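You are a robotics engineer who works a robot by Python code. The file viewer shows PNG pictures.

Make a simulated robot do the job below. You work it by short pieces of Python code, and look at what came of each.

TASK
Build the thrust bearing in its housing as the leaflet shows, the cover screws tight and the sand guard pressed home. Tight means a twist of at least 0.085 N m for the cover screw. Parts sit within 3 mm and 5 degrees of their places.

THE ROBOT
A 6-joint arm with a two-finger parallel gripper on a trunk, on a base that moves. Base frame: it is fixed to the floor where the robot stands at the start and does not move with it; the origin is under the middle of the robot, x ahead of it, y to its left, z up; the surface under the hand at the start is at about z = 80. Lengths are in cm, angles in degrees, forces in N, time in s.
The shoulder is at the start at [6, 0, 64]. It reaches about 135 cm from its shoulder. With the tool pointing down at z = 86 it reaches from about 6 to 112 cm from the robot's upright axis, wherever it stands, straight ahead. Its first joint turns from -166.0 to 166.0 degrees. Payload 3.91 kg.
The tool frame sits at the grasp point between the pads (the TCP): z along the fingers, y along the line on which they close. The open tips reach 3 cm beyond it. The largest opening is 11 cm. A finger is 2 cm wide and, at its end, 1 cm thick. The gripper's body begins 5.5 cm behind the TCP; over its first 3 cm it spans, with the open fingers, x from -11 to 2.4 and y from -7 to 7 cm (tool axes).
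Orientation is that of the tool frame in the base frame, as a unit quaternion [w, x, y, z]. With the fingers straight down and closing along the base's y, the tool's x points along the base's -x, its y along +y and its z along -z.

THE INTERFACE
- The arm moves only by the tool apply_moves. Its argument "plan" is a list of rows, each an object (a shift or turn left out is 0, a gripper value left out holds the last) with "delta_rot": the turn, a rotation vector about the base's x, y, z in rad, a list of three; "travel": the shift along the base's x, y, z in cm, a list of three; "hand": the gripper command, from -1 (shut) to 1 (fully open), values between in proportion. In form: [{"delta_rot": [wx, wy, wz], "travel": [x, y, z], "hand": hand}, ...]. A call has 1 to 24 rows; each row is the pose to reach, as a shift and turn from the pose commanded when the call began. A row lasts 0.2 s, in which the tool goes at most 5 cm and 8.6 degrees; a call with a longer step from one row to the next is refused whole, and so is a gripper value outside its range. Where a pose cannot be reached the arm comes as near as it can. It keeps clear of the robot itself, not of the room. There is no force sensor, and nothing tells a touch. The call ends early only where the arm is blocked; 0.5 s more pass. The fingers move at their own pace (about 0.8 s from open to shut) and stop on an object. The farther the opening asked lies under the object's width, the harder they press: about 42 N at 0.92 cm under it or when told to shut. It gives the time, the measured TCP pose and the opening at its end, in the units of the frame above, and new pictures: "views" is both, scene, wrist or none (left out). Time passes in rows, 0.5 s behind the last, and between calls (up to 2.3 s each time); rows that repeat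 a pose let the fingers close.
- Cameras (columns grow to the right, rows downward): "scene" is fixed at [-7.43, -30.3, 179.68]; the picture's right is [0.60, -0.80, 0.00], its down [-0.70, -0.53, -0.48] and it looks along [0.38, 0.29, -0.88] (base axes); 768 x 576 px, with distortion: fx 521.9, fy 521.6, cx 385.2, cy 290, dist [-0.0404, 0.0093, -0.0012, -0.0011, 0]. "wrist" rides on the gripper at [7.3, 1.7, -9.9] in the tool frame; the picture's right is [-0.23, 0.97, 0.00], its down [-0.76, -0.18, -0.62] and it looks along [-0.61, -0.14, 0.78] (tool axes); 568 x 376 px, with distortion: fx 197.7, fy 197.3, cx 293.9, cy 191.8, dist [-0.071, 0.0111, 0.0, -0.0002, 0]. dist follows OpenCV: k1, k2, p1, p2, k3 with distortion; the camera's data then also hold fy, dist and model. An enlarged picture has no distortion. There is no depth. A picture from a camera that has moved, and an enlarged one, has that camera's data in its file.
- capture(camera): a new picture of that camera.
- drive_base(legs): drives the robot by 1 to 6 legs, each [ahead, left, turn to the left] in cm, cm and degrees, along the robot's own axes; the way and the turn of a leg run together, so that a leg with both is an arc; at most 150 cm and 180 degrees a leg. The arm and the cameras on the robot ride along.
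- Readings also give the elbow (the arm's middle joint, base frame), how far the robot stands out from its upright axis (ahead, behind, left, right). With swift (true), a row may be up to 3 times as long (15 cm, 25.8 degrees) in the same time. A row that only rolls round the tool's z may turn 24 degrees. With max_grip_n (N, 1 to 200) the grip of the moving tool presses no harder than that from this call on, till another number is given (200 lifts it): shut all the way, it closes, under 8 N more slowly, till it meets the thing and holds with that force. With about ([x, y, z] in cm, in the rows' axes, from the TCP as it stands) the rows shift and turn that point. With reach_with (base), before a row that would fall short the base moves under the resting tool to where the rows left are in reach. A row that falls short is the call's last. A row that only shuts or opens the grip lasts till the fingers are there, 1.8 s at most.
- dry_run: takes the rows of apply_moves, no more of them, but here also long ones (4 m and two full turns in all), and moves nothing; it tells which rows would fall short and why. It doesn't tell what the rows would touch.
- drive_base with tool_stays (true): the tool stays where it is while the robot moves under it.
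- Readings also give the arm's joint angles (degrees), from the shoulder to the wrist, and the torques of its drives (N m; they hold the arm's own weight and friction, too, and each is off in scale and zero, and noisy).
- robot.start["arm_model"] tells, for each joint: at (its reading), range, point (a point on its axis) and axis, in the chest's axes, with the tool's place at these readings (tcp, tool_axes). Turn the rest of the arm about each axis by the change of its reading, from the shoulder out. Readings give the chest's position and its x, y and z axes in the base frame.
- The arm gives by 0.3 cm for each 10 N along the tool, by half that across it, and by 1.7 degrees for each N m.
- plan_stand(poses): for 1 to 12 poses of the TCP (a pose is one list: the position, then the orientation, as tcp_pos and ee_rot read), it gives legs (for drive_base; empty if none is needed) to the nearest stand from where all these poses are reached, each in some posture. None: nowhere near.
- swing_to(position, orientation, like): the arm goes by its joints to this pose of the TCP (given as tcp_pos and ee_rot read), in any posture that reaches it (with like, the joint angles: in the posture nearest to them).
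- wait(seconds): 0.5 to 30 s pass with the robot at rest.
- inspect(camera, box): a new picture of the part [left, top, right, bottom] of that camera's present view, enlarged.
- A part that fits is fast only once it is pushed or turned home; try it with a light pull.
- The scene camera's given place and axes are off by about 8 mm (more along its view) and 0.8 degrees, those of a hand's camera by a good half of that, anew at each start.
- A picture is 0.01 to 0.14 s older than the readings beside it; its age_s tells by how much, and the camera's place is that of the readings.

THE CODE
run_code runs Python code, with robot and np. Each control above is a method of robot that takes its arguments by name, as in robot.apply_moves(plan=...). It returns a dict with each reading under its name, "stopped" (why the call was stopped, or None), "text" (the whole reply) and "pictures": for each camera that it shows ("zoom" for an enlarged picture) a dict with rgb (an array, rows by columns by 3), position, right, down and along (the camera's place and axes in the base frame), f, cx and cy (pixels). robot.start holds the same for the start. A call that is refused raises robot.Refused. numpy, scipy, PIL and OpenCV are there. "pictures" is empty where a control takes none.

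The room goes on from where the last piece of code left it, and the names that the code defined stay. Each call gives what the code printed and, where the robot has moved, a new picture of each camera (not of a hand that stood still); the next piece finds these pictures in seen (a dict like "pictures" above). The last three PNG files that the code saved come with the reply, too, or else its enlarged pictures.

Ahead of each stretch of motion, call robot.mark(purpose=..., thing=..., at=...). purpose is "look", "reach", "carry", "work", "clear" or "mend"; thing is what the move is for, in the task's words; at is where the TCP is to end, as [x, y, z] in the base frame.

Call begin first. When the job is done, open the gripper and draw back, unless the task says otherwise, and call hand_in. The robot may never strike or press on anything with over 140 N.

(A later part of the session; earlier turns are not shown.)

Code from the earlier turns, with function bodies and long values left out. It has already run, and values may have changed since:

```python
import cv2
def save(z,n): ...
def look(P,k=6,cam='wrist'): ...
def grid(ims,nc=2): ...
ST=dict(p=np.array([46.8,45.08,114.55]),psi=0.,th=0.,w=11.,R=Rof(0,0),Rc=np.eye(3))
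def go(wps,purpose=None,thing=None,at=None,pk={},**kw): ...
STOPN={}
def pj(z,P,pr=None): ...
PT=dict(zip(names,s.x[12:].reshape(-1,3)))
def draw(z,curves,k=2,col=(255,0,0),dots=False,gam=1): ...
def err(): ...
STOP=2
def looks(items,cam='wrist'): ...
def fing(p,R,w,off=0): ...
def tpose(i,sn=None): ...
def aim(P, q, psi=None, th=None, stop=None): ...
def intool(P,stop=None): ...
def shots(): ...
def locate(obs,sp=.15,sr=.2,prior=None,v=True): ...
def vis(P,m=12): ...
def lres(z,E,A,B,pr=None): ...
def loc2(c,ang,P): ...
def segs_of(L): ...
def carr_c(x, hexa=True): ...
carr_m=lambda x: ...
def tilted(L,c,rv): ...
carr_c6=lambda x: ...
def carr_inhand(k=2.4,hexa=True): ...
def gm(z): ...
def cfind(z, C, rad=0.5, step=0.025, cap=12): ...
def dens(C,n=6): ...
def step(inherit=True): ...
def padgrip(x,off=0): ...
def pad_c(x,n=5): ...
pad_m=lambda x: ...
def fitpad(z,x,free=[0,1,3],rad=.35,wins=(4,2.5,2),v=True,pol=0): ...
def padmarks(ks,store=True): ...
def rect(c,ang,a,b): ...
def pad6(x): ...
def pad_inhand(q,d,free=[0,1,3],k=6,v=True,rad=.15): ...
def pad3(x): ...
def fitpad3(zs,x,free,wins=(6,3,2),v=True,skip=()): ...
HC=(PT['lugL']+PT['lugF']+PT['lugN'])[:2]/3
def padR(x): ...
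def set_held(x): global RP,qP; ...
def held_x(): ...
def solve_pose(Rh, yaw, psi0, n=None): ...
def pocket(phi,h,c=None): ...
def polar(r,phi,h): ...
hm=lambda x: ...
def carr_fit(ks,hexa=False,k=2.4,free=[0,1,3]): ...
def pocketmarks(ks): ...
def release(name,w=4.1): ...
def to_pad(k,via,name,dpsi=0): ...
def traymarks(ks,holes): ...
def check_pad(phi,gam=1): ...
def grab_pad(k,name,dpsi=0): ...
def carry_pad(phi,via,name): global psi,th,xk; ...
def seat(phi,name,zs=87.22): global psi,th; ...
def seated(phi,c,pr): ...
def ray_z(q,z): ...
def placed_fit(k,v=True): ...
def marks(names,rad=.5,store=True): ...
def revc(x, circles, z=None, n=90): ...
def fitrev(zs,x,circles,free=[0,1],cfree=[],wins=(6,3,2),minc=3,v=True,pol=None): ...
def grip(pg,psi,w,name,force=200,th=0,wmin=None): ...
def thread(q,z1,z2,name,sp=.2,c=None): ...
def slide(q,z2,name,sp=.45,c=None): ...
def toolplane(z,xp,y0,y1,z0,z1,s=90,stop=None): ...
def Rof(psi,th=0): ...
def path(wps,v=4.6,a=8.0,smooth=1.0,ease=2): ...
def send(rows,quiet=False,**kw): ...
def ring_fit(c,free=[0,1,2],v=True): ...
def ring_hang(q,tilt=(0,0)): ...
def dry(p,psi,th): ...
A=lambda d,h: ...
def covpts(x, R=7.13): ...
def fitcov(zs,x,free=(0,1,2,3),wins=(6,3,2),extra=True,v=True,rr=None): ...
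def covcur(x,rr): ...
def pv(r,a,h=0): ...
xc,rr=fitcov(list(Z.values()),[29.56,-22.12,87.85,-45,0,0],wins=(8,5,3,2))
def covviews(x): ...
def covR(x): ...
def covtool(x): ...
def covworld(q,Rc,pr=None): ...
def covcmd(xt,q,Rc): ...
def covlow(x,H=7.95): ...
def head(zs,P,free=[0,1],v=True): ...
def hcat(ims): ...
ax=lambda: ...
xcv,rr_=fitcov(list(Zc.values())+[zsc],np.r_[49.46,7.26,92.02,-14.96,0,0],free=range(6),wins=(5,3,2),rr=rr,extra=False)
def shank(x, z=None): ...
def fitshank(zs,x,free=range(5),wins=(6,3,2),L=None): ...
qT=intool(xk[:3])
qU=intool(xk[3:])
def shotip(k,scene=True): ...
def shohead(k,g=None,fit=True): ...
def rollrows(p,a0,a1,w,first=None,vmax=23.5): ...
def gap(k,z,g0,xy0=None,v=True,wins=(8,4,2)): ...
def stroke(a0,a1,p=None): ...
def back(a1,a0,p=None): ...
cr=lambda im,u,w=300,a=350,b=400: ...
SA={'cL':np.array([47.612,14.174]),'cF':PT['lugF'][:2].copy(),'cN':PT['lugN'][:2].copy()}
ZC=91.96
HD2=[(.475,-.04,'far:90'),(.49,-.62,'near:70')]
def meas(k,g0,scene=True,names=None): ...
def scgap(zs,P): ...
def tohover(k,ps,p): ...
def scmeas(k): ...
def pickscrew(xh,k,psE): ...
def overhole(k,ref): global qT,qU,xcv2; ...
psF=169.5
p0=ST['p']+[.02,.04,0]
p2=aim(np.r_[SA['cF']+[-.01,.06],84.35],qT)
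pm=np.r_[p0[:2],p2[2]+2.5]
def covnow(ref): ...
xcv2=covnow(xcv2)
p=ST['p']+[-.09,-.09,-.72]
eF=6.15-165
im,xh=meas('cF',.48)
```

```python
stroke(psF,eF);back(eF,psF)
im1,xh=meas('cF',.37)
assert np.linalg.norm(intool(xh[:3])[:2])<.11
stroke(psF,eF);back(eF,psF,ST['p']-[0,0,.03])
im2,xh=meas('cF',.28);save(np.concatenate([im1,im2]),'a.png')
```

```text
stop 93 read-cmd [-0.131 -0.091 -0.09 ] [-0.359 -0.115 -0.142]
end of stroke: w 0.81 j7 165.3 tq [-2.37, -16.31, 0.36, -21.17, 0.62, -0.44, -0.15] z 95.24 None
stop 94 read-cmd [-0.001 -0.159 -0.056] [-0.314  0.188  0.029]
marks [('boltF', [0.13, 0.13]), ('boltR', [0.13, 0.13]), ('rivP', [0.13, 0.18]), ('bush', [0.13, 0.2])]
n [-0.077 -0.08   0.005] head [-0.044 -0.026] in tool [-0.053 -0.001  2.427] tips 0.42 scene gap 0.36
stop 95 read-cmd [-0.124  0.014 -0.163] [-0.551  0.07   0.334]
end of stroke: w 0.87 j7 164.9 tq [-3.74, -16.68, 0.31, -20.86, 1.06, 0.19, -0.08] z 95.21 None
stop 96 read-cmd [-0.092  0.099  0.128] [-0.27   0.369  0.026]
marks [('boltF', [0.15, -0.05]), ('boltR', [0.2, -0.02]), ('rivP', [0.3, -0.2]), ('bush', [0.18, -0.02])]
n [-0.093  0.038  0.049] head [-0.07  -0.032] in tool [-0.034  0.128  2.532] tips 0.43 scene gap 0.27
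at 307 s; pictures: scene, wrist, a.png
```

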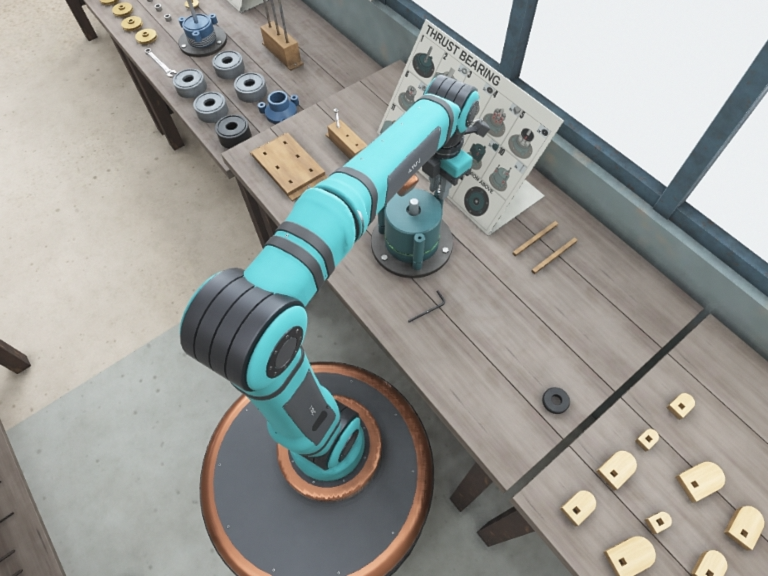

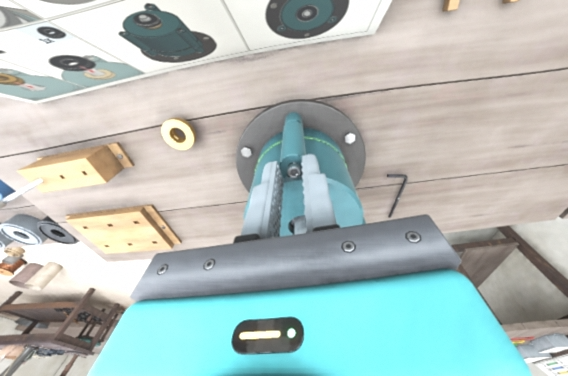

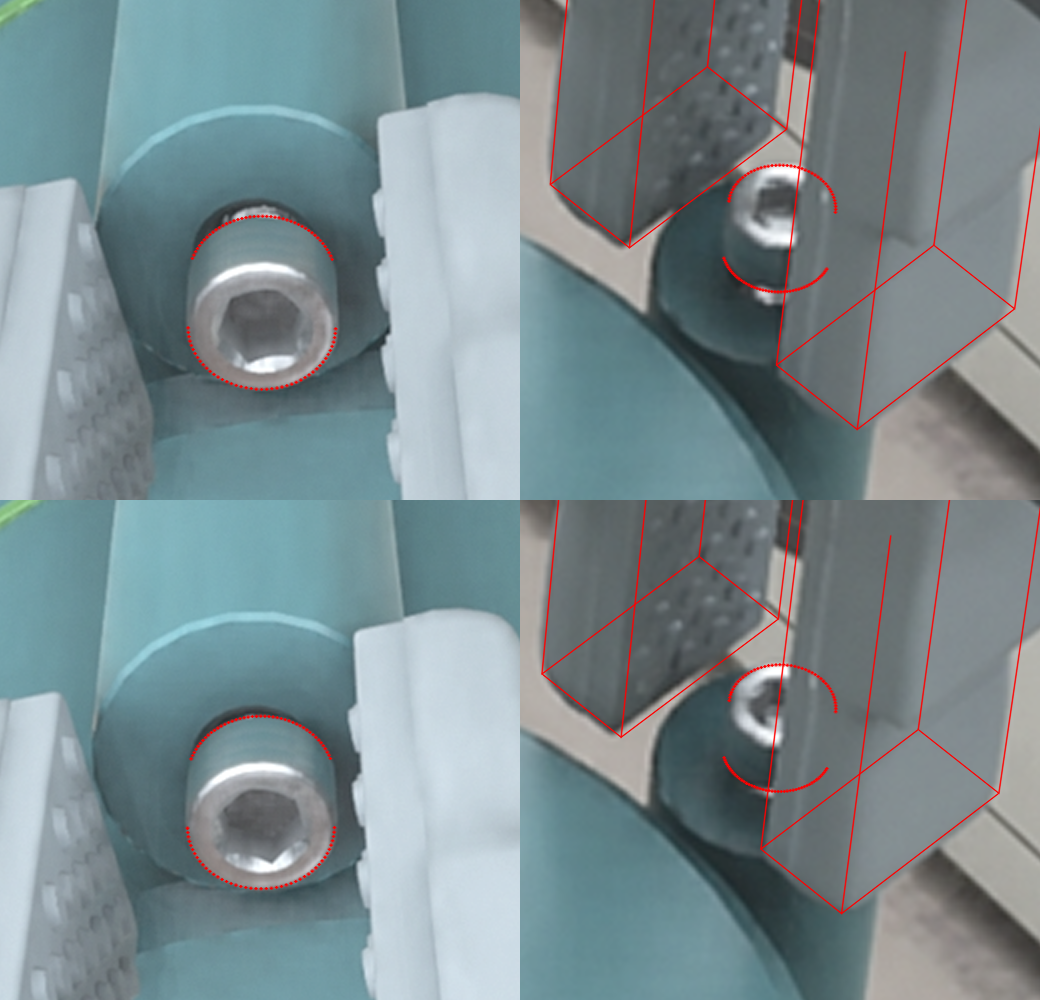

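```python
def stroke(a0,a1,p=None,**kw):
    pre=[] if p is None else [(p,a0,0,1.7)]
    p=ST['p'].copy() if p is None else p
    r=send(pre+[(p,a0,0,0)]+rollrows(p,a0,a1,0),quiet=True,**kw);step(False)
    print('end of stroke: w',r['width'],'j7',r['joint angles'][6],'tq',r['joint torques'],'z',r['tcp_pos'][2],r['stopped']);return r
stroke(psF,eF,ST['p']+[-.03,-.1,-.04]);back(eF,psF)
im1,xh=meas('cF',.18)
assert np.linalg.norm(intool(xh[:3])[:2])<.12
stroke(psF,eF);back(eF,psF,ST['p']-[0,0,.03])
im2,xh=meas('cF',.09);save(np.concatenate([im1,im2]),'a.png')
```

```text
stop 97 read-cmd [ 0.039  0.167 -0.095] [-0.005 -0.103 -0.04 ]
end of stroke: w 0.83 j7 165.0 tq [-1.68, -18.06, 0.22, -20.41, 0.12, 0.49, -0.08] z 95.13 None
stop 98 read-cmd [0.012 0.079 0.01 ] [-0.21   0.026 -0.059]
marks [('boltF', [0.03, -0.02]), ('boltR', [-0.02, -0.02]), ('rivP', [0.08, 0.03]), ('bush', [0.05, 0.03])]
n [-0.006  0.06  -0.012] head [-0.039 -0.021] in tool [-0.085  0.044  2.531] tips 0.33 scene gap 0.16
stop 99 read-cmd [-0.127  0.021 -0.119] [-0.251 -0.397  0.141]
end of stroke: w 0.89 j7 164.9 tq [-1.18, -19.15, 0.15, -22.12, -0.08, 0.45, -0.05] z 95.14 None
stop 100 read-cmd [-0.139 -0.166 -0.029] [-0.045 -0.037 -0.033]
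marks [('boltF', [0.15, 0.03]), ('boltR', [0.08, 0.08]), ('rivP', [0.25, -0.12]), ('bush', [0.15, 0.03])]
n [-0.089 -0.073  0.05 ] head [-0.332  0.136] in tool [-0.344 -0.196  2.652] tips 0.36 scene gap -0.07
at 325 s; pictures: scene, wrist, a.png
```

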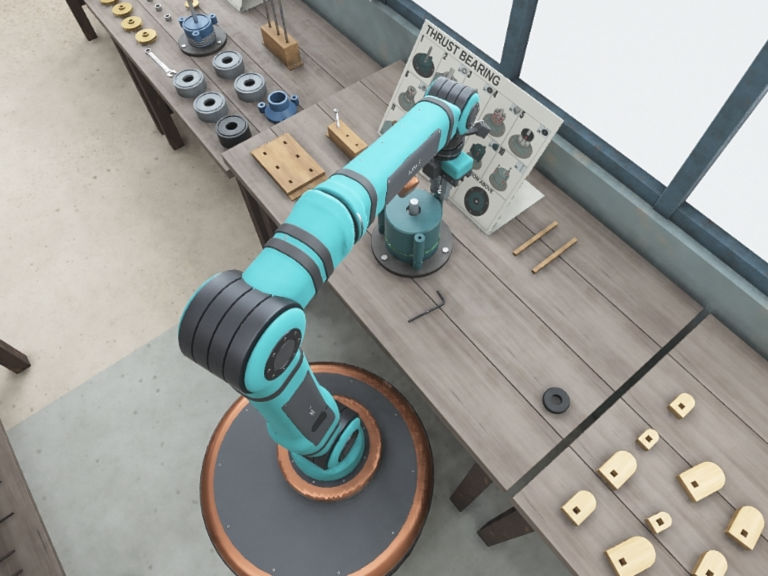

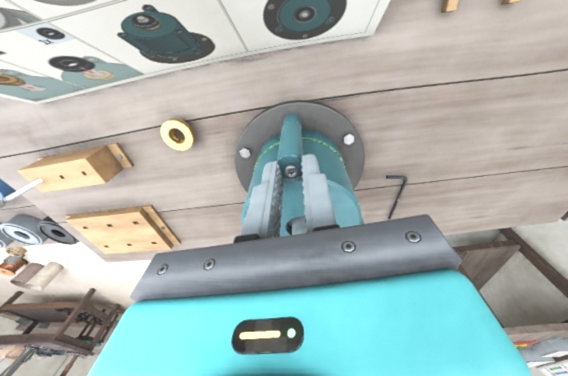

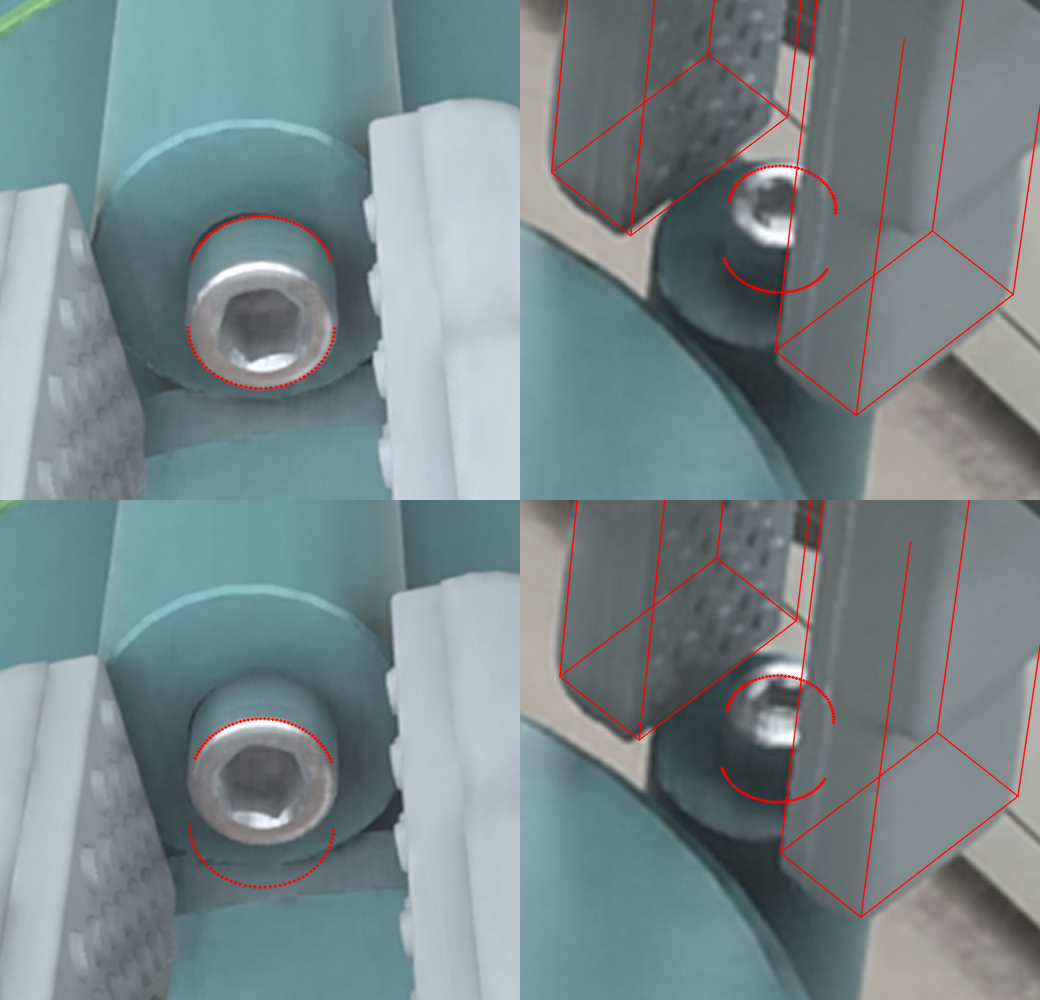

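```python
HT=[(.475,-.04,'far:90'),(.47,-.04,'near:70')]
def headtop(z,P):
    d,sc=cfind(z,revc(np.r_[P,0,0],HT+[(.30,0,'all')],z),.2,cap=25)
    x,_=fitrev([z],P+d,HT,free=[0,1],wins=(3,2),v=False);return x
def hexang(z,c,arc=None):
    # unwrap the top face round the socket and score hexagon outlines
    gx,gy=gm(z);best=[]
    for a in np.arange(0,60,1.):
        s=0
        for rad,dz in((.289,-.02),(.289,-.06)):
            V=np.array([c[:3]+pv(rad,a+60*i,dz) for i in range(7)])
            C=[V[i]+np.linspace(0,1,9)[:,None]*(V[i+1]-V[i]) for i in range(6)]
            s+=cfind(z,C,.001,cap=25)[1]
        best.append(s)
    best=np.array(best);return float(np.argmax(best)),round(float(best.max()-best.min()),1)
def unwrap(z,c,R=.62,n=400):
    g=np.linspace(-R,R,n);X,Y=np.meshgrid(g,-g);uv=pj(z,np.stack([c[0]+X,c[1]+Y,np.full_like(X,c[2]-.03)],-1))
    return cv2.remap(z['rgb'],uv[...,0].astype('f4'),uv[...,1].astype('f4'),cv2.INTER_CUBIC)
def meas(k,g0,names=None):
    names=names or ['boltF','boltN','boltR','rivS','rivP','shaft','bush']
    obs,V=marks(names,rad=.35,store=False)
    if obs: locate(obs,prior=np.zeros(6),v=False)
    P=np.r_[SA[k],ZC+.62+g0]
    z=looks([('t',P-[0,0,.4],6)])['t'];zs=look(P,6,'scene')
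    xh=headtop(z,P);xs=scgap(zs,P);p_,R_=tpose(STOP);ha=hexang(z,xh)
    print('n',STOPN[STOP][:3],'head',xh[:2]-SA[k],'in tool',intool(xh[:3]),'tips',round(p_[2]-3-ZC,2),'scene gap',round(xs[2]-.62-ZC,3),'hex',ha)
    uv=(pj(z,xh[:3])*2).astype(int);us=pj(zs,P)*4
    cr=lambda im,u,w,a,b: np.pad(im,((600,600),(600,600),(0,0)))[int(u[1])+600-a:int(u[1])+600+b,int(u[0])+600-w:int(u[0])+600+w]
    U=unwrap(z,xh,n=500);V=np.array([pv(.289,ha[0]+60*i)[:2] for i in range(6)])*[1,-1]/.62*250+250
    for u in V: cv2.circle(U,(int(u[0]),int(u[1])),3,(255,0,0),-1)
    return hcat([cr(draw(z,revc(xh,HT,z),2,gam=.8),uv,260,330,170),cr(draw(zs,revc(xs,HD2,zs),4,gam=.8),us,260,200,300),U]),xh
im1,xh=meas('cF',.08)
robot.mark(purpose='work',thing='cover screw',at=[56.4,5.4,95.2])
stroke(psF,eF)
im2,xh=meas('cF',0.0);save(np.concatenate([im1,im2]),'a.png')
```

```text
marks [('boltF', [0.0, -0.02]), ('boltR', [-0.02, -0.02]), ('rivP', [0.05, -0.15]), ('bush', [0.0, -0.02])]
n [-0.089 -0.073  0.05 ] head [-0.018 -0.003] in tool [-0.009 -0.116  2.661] tips 0.36 scene gap -0.07 hex (53.0, 3.5)
stop 101 read-cmd [-0.089 -0.065 -0.072] [-0.084  0.067  0.023]
end of stroke: w 0.88 j7 164.8 tq [-0.96, -16.83, 0.05, -20.09, 0.14, 0.17, -0.02] z 95.27 None
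marks [('boltF', [0.1, 0.0]), ('boltR', [0.08, 0.0]), ('rivS', [0.18, 0.05]), ('rivP', [0.08, 0.05]), ('bush', [0.13, 0.03])]
n [-0.074  0.017  0.005] head [-0.031 -0.017] in tool [-0.005 -0.019  2.697] tips 0.32 scene gap -0.16 hex (4.0, 5.8)
at 332 s; pictures: scene, wrist, a.png
```

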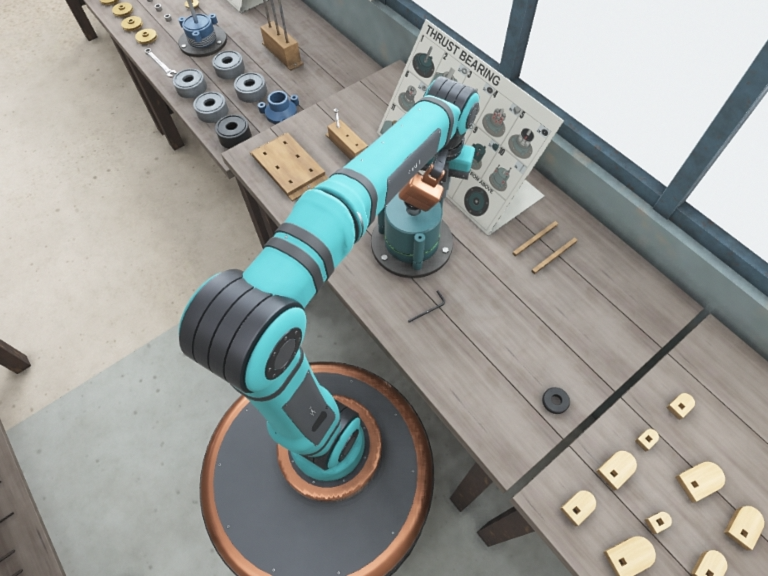

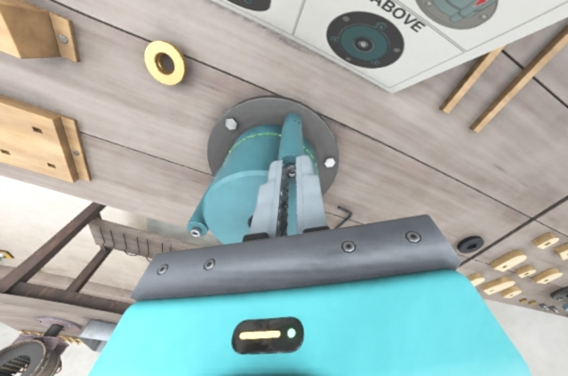

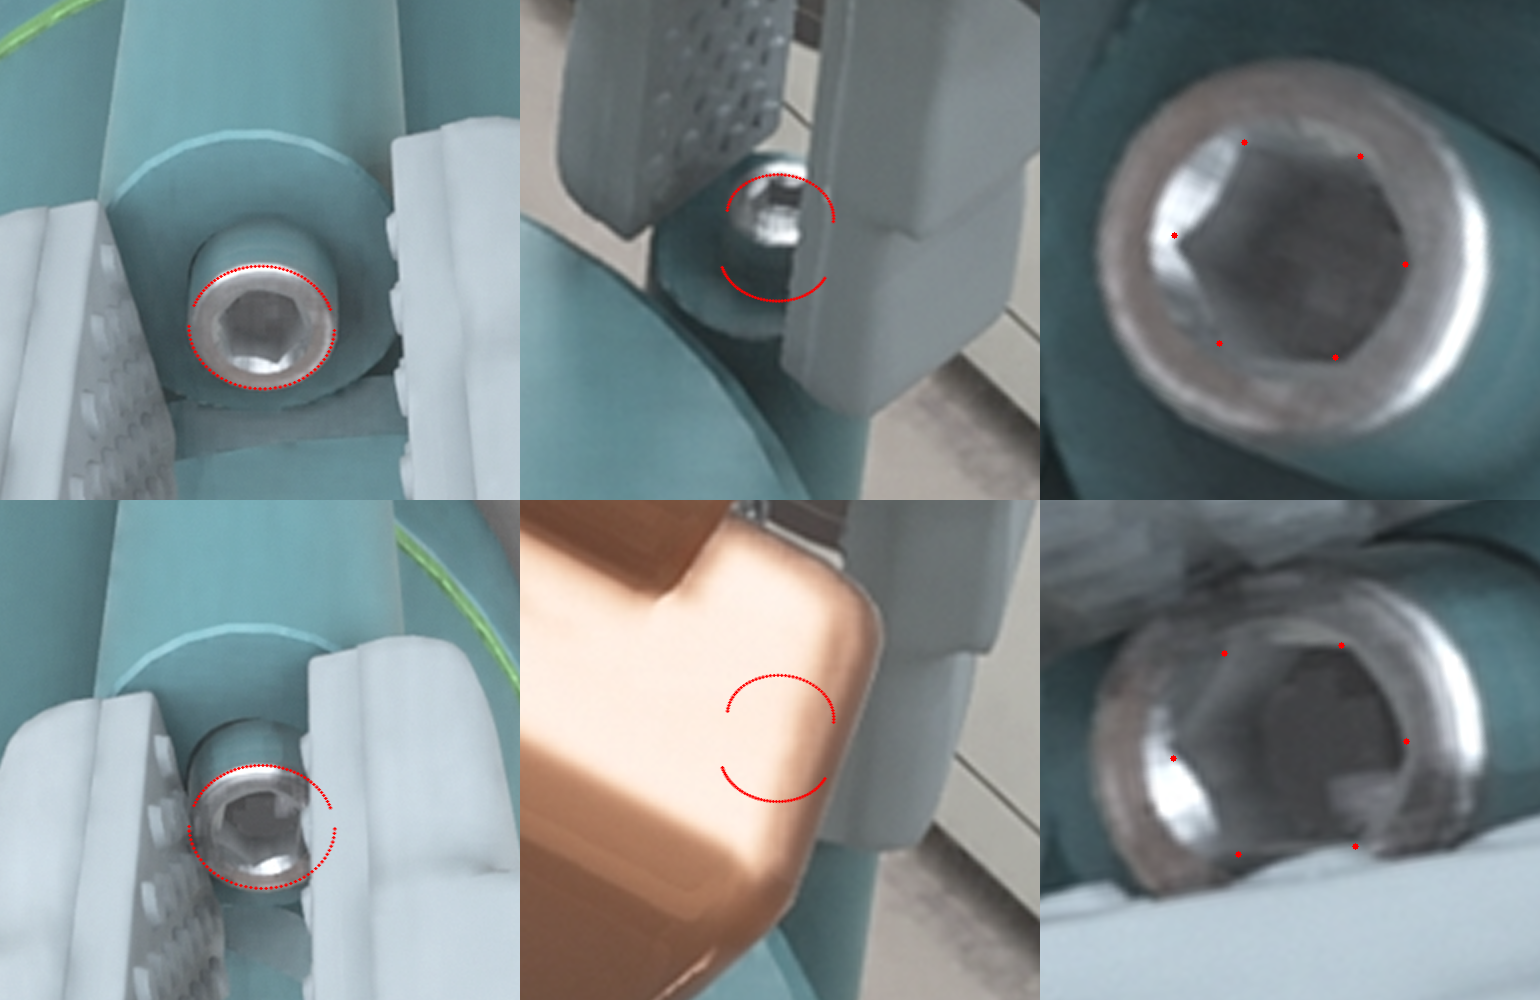

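```python
c=robot.capture(camera='wrist');print(c.keys());print(c['text'][:600])
T7=[]
for i in range(5):
    r=robot.wait(seconds=0.5);T7.append(r['joint torques']);
print(np.array(T7),np.mean(T7,0),r['joint angles'],r['width'])
```

```text
dict_keys(['stopped', 'text', 'taken', 'pictures'])
taken
[[ -1.48 -17.59   0.03 -20.85   0.27   0.22  -0.18]
 [ -2.04 -17.34   0.1  -20.39  -0.02  -0.02  -0.14]
 [ -1.   -17.97   0.2  -21.51   0.06   0.49  -0.05]
 [ -1.33 -16.02   0.06 -20.15   0.17   0.76  -0.1 ]
 [ -1.36 -16.69   0.17 -20.77  -0.1    0.33  -0.05]] [ -1.442 -17.122   0.112 -20.734   0.076   0.356  -0.104] [-6.1, -8.4, 0.0, 111.3, 0.0, 77.2, 164.9] 0.87
at 336 s; pictures: scene, wrist
```

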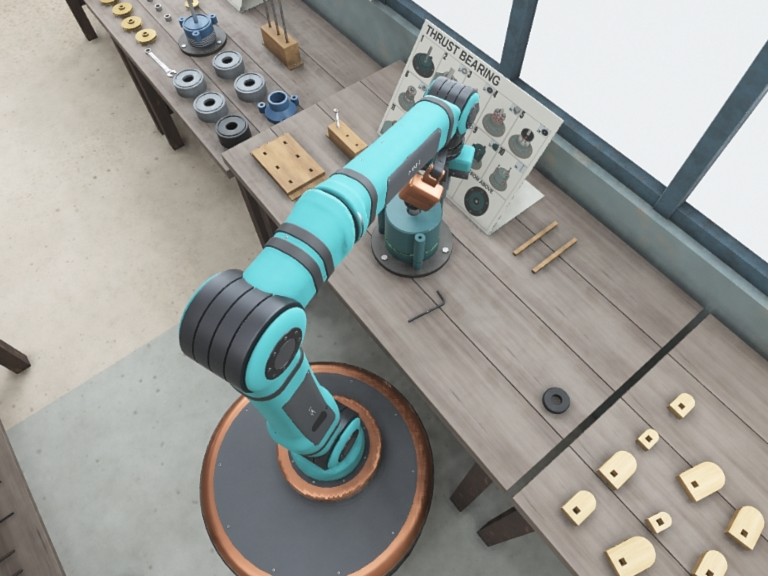

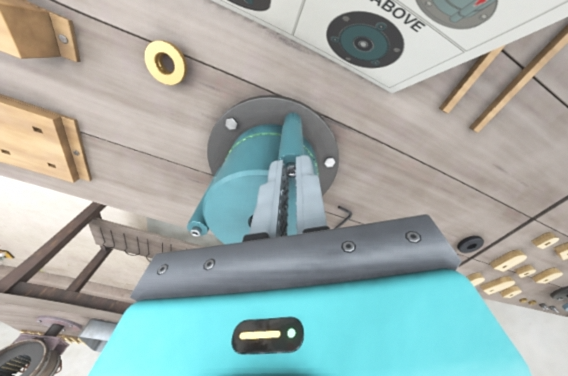

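```python
im0,xh=meas('cF',0.0)
robot.mark(purpose='work',thing='cover screw',at=[56.4,5.4,95.1])
back(eF,eF+90,ST['p']-[0,0,.1])
im1,xh=meas('cF',0.0)
stroke(eF+90,eF)
im2,xh=meas('cF',0.0);save(np.concatenate([im0,im1,im2]),'a.png')
```

```text
marks [('boltF', [0.0, -0.02]), ('boltR', [-0.02, -0.02]), ('rivS', [0.03, -0.1]), ('rivP', [-0.02, -0.1]), ('bush', [0.03, -0.02])]
n [-0.11  -0.011  0.015] head [-0.05  -0.036] in tool [ 0.007 -0.019  2.707] tips 0.33 scene gap -0.11 hex (5.0, 7.5)
stop 102 read-cmd [-0.173  0.033  0.043] [ 0.089  0.189 -0.046]
marks [('boltF', [0.15, -0.12]), ('shaft', [0.08, -0.12])]
n [-0.099  0.099 -0.106] head [-0.011  0.056] in tool [-0.015  0.032  2.486] tips 0.11 scene gap 0.14 hex (1.0, 4.1)
stop 103 read-cmd [-0.285  0.058 -0.019] [-0.395  0.043  0.053]
end of stroke: w 0.88 j7 165.0 tq [-1.63, -15.42, 0.34, -19.5, 0.23, -0.07, -0.01] z 95.23 None
marks [('boltF', [0.18, 0.05]), ('boltR', [0.1, 0.1]), ('rivS', [0.25, 0.2]), ('rivP', [0.1, 0.3]), ('bush', [0.18, 0.1])]
n [-0.113  0.007  0.047] head [-0.034 -0.015] in tool [ 0.033 -0.029  2.638] tips 0.26 scene gap 0.2 hex (4.0, 6.3)
at 342 s; pictures: scene, wrist, a.png
```

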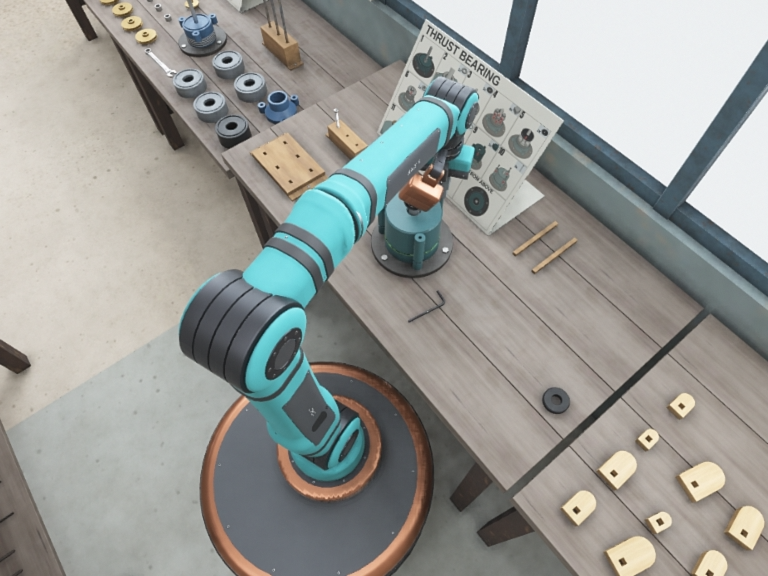

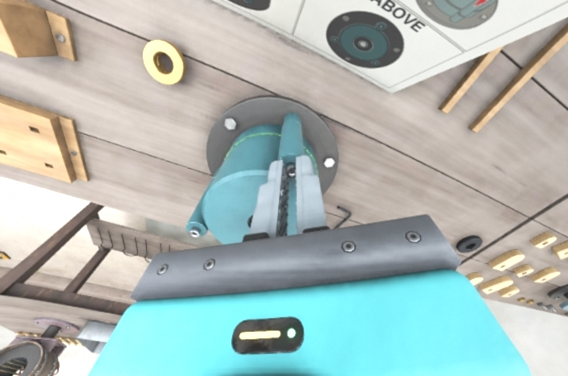

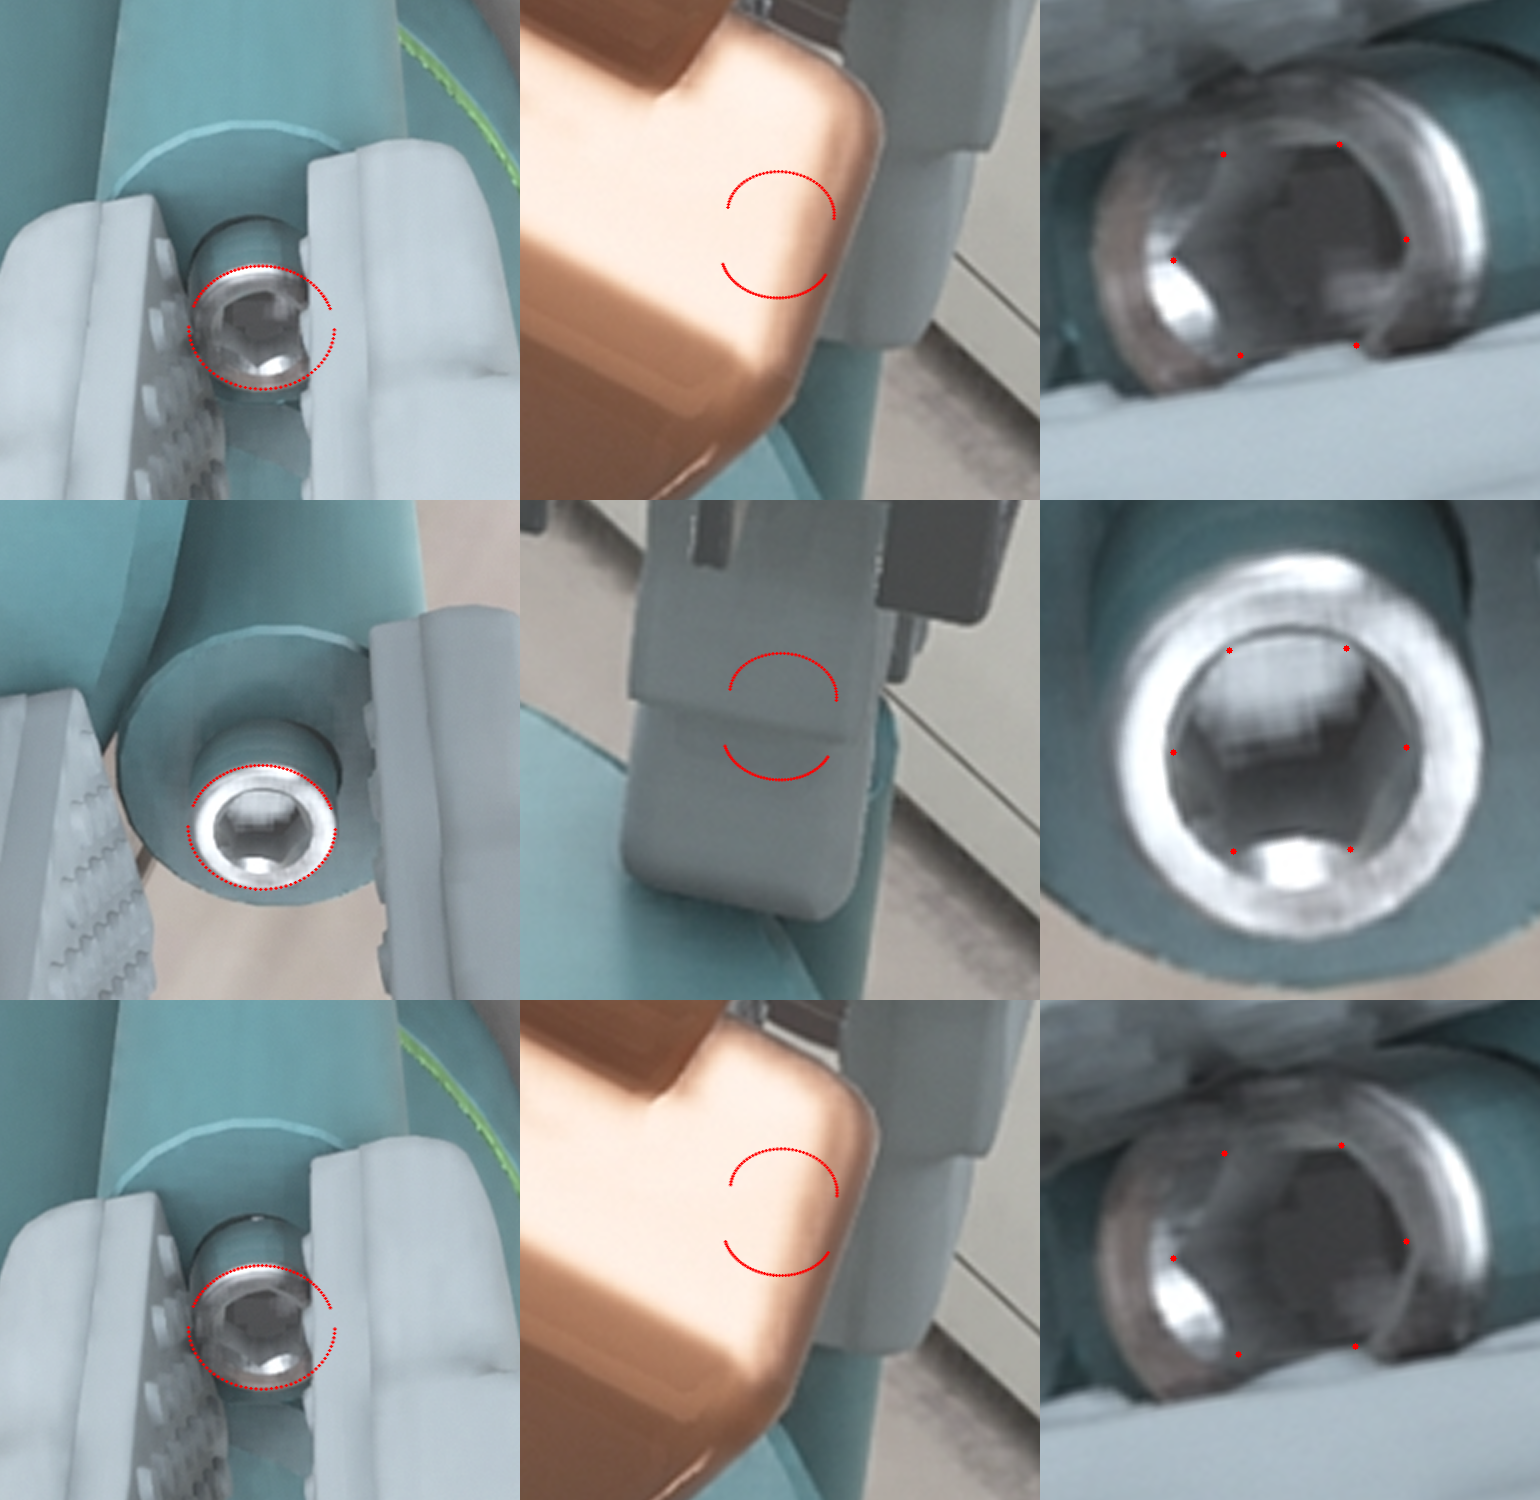

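```python
tqb=np.array([-1.44,-17.1,.11,-20.7,.08,.3,-.08]);pb=ST['p'].copy()
robot.mark(purpose='work',thing='cover screw',at=[56.4,5.4,95.2])
r=send([(pb+[0,0,d],eF,0,0) for d in (.3,.6,.85)]);step(False)
print(np.array(r['joint torques'])-tqb,r['width'])
STOPN[STOP][:3]=[-.1,0,-.75]
obs,V=marks(['boltF','boltR','rivS','bush'],rad=.6,store=False);locate(obs,prior=STOPN[STOP].copy(),sp=.4)
z=looks([('t',np.r_[SA['cF'],ZC+.2],6)])['t'];xh=headtop(z,np.r_[SA['cF'],ZC+.62]);print(intool(xh[:3]))
save(draw(z,revc(xh,HT,z),2),'a.png')
```

```text
cmd [56.434  5.388 96.022] -158.85 0 | tcp [56.13, 5.23, 95.24] w 0.89 j [-6.2, -8.4, 0.0, 111.3, -0.3, 77.4, 165.1] tq [-1.68, -26.07, 0.07, -31.85, 0.42, -0.21, -0.13] t 342.9
stop 104 read-cmd [-0.129 -0.041 -0.813] [-0.298  0.337 -0.131]
[ -0.24  -8.97  -0.04 -11.15   0.34  -0.51  -0.05] 0.89
marks [('boltF', [0.08, 0.03]), ('boltR', [0.08, 0.05]), ('bush', [0.05, 0.05])]
located [-0.152 -0.018 -0.702 -0.183  0.021 -0.038] res px [0.6 0.3 0.2]
[ 0.047 -0.005  2.74 ]
at 347 s; pictures: scene, wrist, a.png
```

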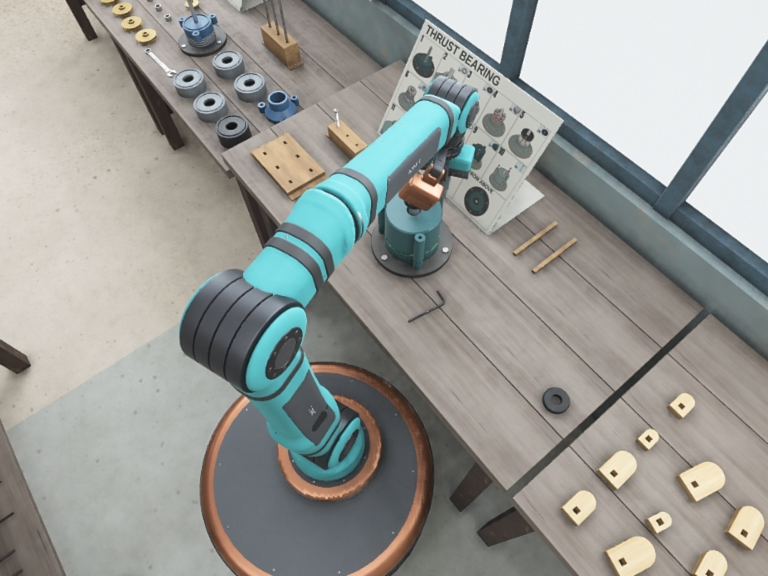

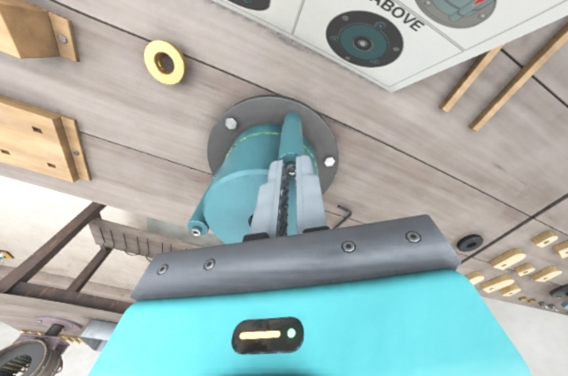

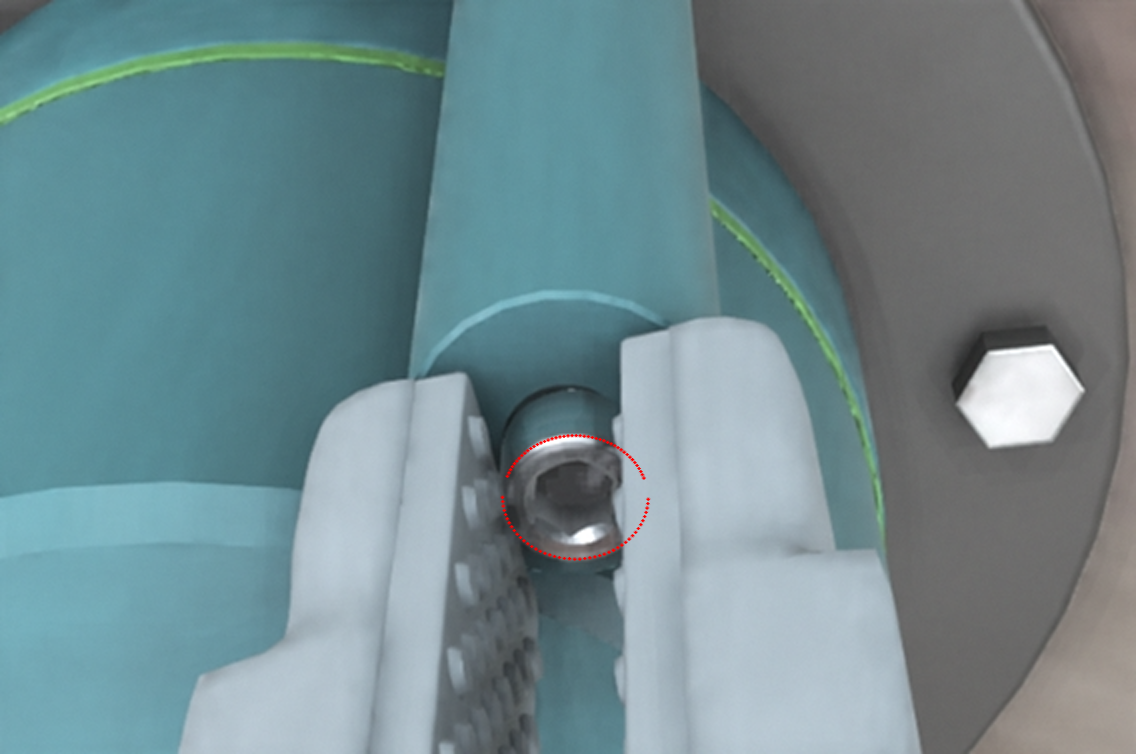

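```python
robot.mark(purpose='clear',thing='cover screw',at=[56.4,5.4,99.0])
p=pb+[0,0,.25]
send([(p,eF,0,0),(p,eF,0,2.4)],quiet=True)
tohover('sc3',10,p)
xh=scmeas('sc3')
zsc=look(np.r_[HC,92]+[-2,-2,-2],6,'scene')
xc2,_=fitcov([zsc],xcv,free=(0,1,3),wins=(8,5,3,2),rr=rr,extra=False);save(draw(zsc,[],2),'b.png')
```

```text
22
cmd [64.91 41.51 94.12] 10.0 0.0 | tcp [64.83, 41.64, 94.1] w 2.35 j [-35.2, 12.1, 0.0, 89.4, 0.2, 78.1, 25.3] tq [-0.62, -36.87, 0.21, -20.46, -0.11, -0.24, -0.09] t 354.8
stop 105 read-cmd [-0.138 -0.115  0.046] [ 0.295  0.091 -0.27 ]
marks [('bush', [0.18, -0.27])]
located [-0.127  0.101 -0.128  0.119  0.03  -0.09 ] res px [0.]
[65.029 41.423 89.92   0.     0.   ] [[0.475, -0.04], [0.49, -0.62]] n [44] med 0.37
in tool [-0.211 -0.236  4.072]
[ 49.629   7.303  91.958 -14.672   0.014   0.093] [0.344 1.094 5.811 1.598] n [(0, 25), (1, 47), (2, 24), (3, 52), (4, 41), (5, 60), (6, 110), (7, 47)] med 0.36
at 355 s; pictures: scene, wrist, a.png, b.png
```

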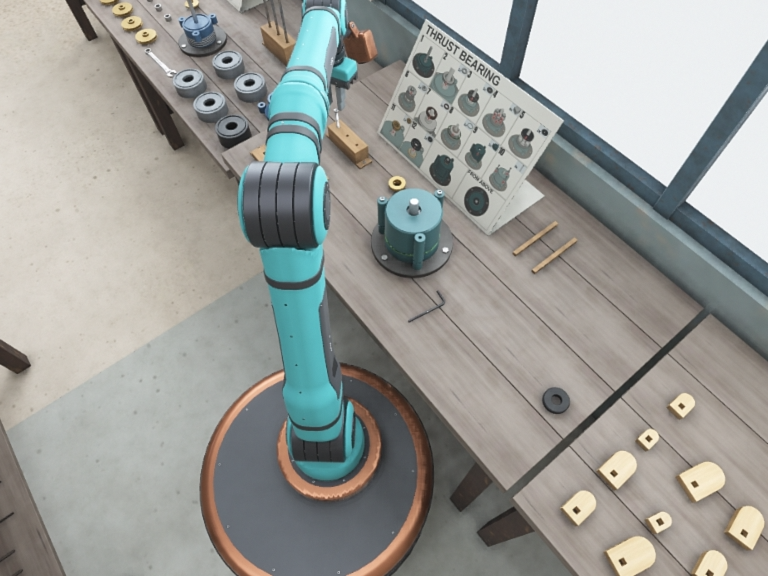

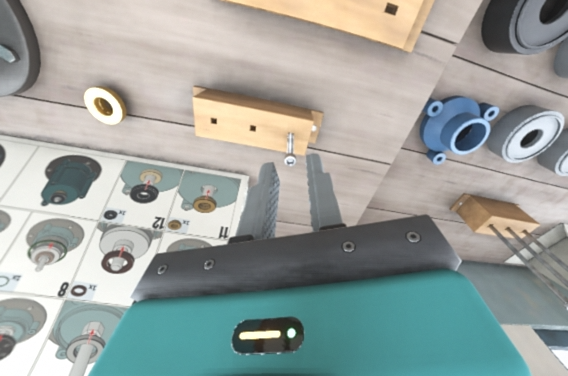

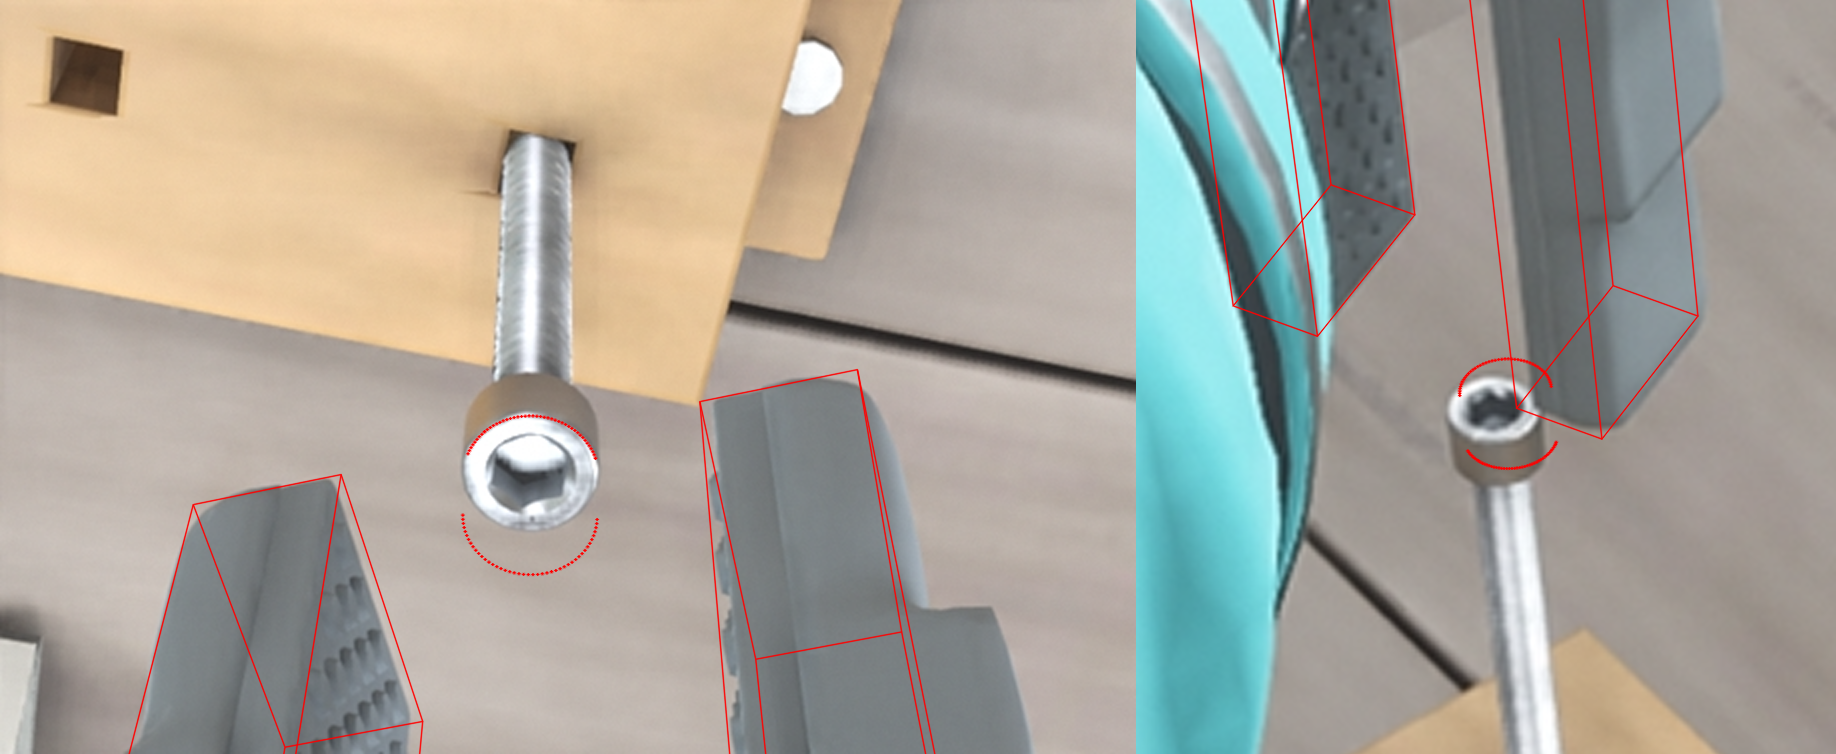

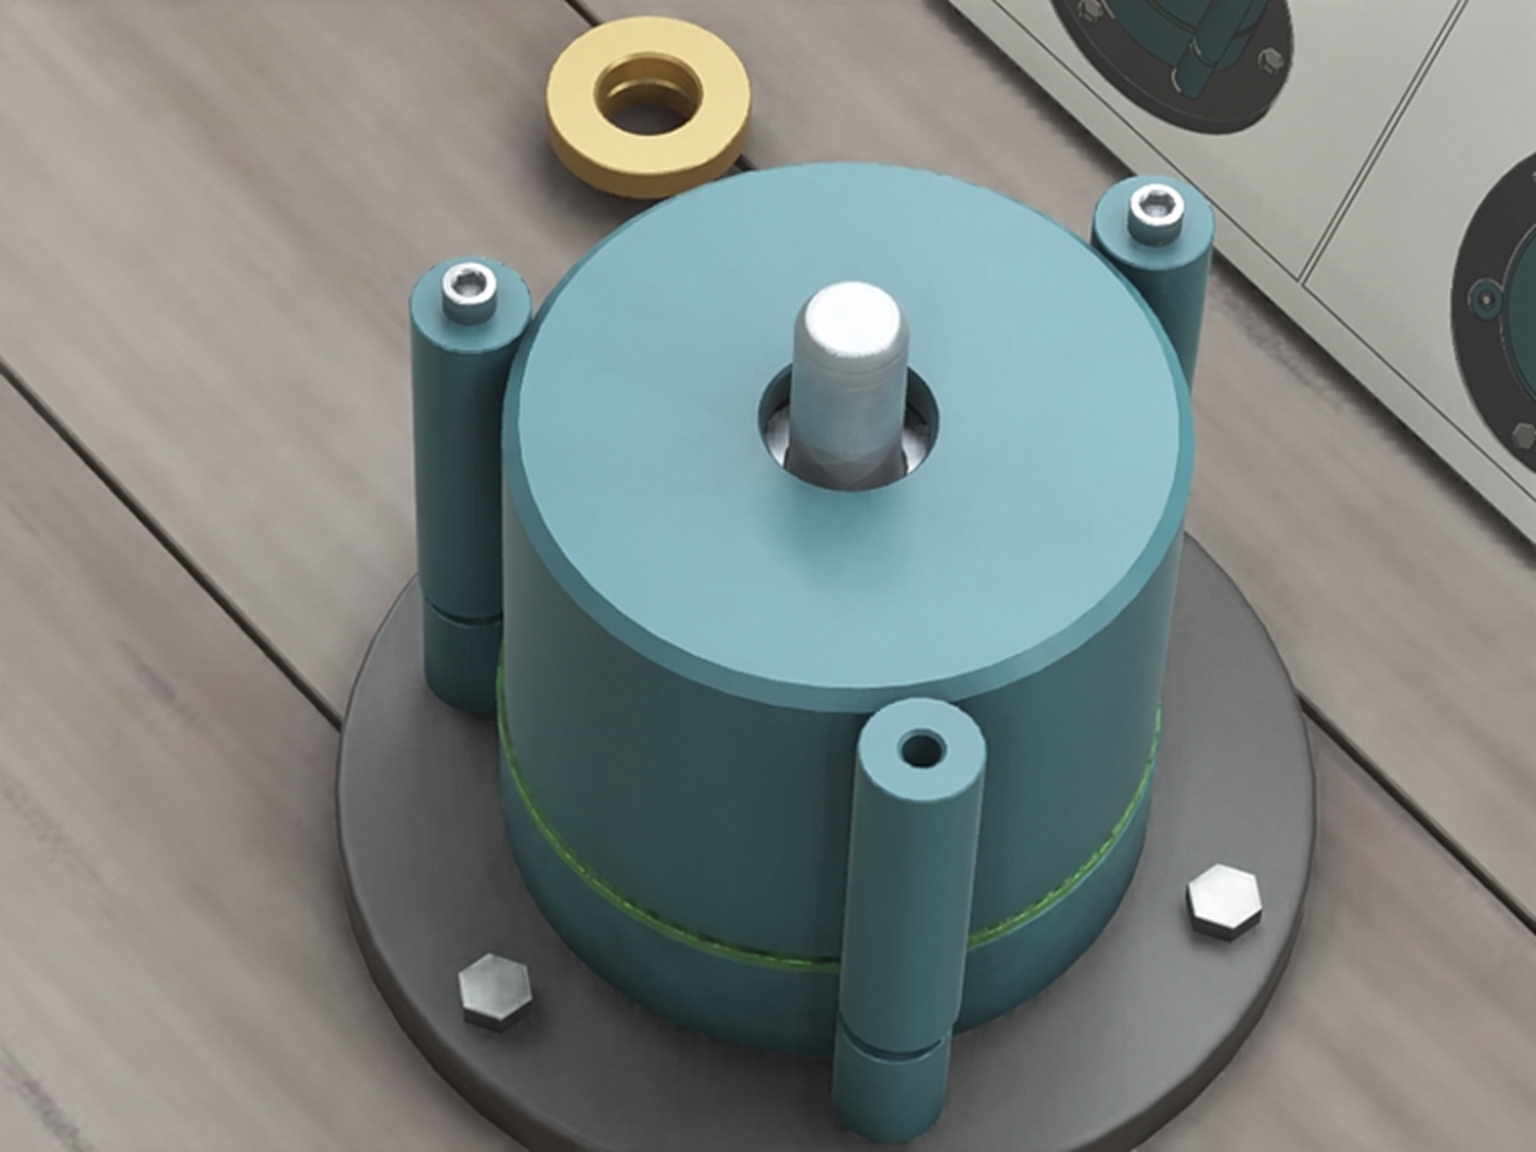

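```python
zs=look(PT['sc3']-[0,0,1],6,'scene')
xs3,_=fitrev([zs],PT['sc3'],HD2,free=[0,1],wins=(4,2));PT['sc3']=xs3[:3].copy()
STOPN[STOP]=np.array([-.13,0,0,0,0,0.])
z=looks([('h',PT['sc3'],6)])['h'];x=headtop(z,PT['sc3']+[0,-.1,0])
obs,V=marks(['bush'],rad=.5,store=False)
zr=looks([('r',PT['rivS'],6)])['r']
obs.append((PT['sc3'],z,pj(z,x[:3]),1.))
locate(obs,prior=np.array([-.13,-.05,0,0,0,0.]),sp=.1,sr=.25)
x,_=fitrev([z],PT['sc3'],HD2,free=[0,1],wins=(3,2));xh=x[:3];print(intool(xh))
us=pj(zs,PT['sc3'])*4;F=fing(*tpose(STOP),2.4)
save(hcat([draw(z,revc(x,HD2,z)+F,2),cr(draw(zs,revc(x,HD2,zs)+F,4),us,350,400,354)]),'a.png')
xc4,_=fitcov([zsc],xc2,free=range(6),wins=(5,3,2),rr=rr,extra=False)
```

```text
[64.742 41.353 89.92   0.     0.   ] [[0.475, -0.04], [0.49, -0.62]] n [30, 44] med 0.16
marks [('bush', [0.08, -0.3])]
located [-0.103 -0.032 -0.048  0.469 -0.008 -0.151] res px [0.  0.1]
[64.754 41.34  89.92   0.     0.   ] [[0.475, -0.04], [0.49, -0.62]] n [34, 42] med 0.43
[ 0.082 -0.161  4.151]
[ 49.887   7.493  91.563 -14.389   0.27    0.221] [0.344 1.094 5.811 1.598] n [(0, 24), (1, 48), (2, 27), (3, 50), (4, 47), (5, 60), (6, 116), (7, 48)] med 0.18
at 355 s; pictures: a.png
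```

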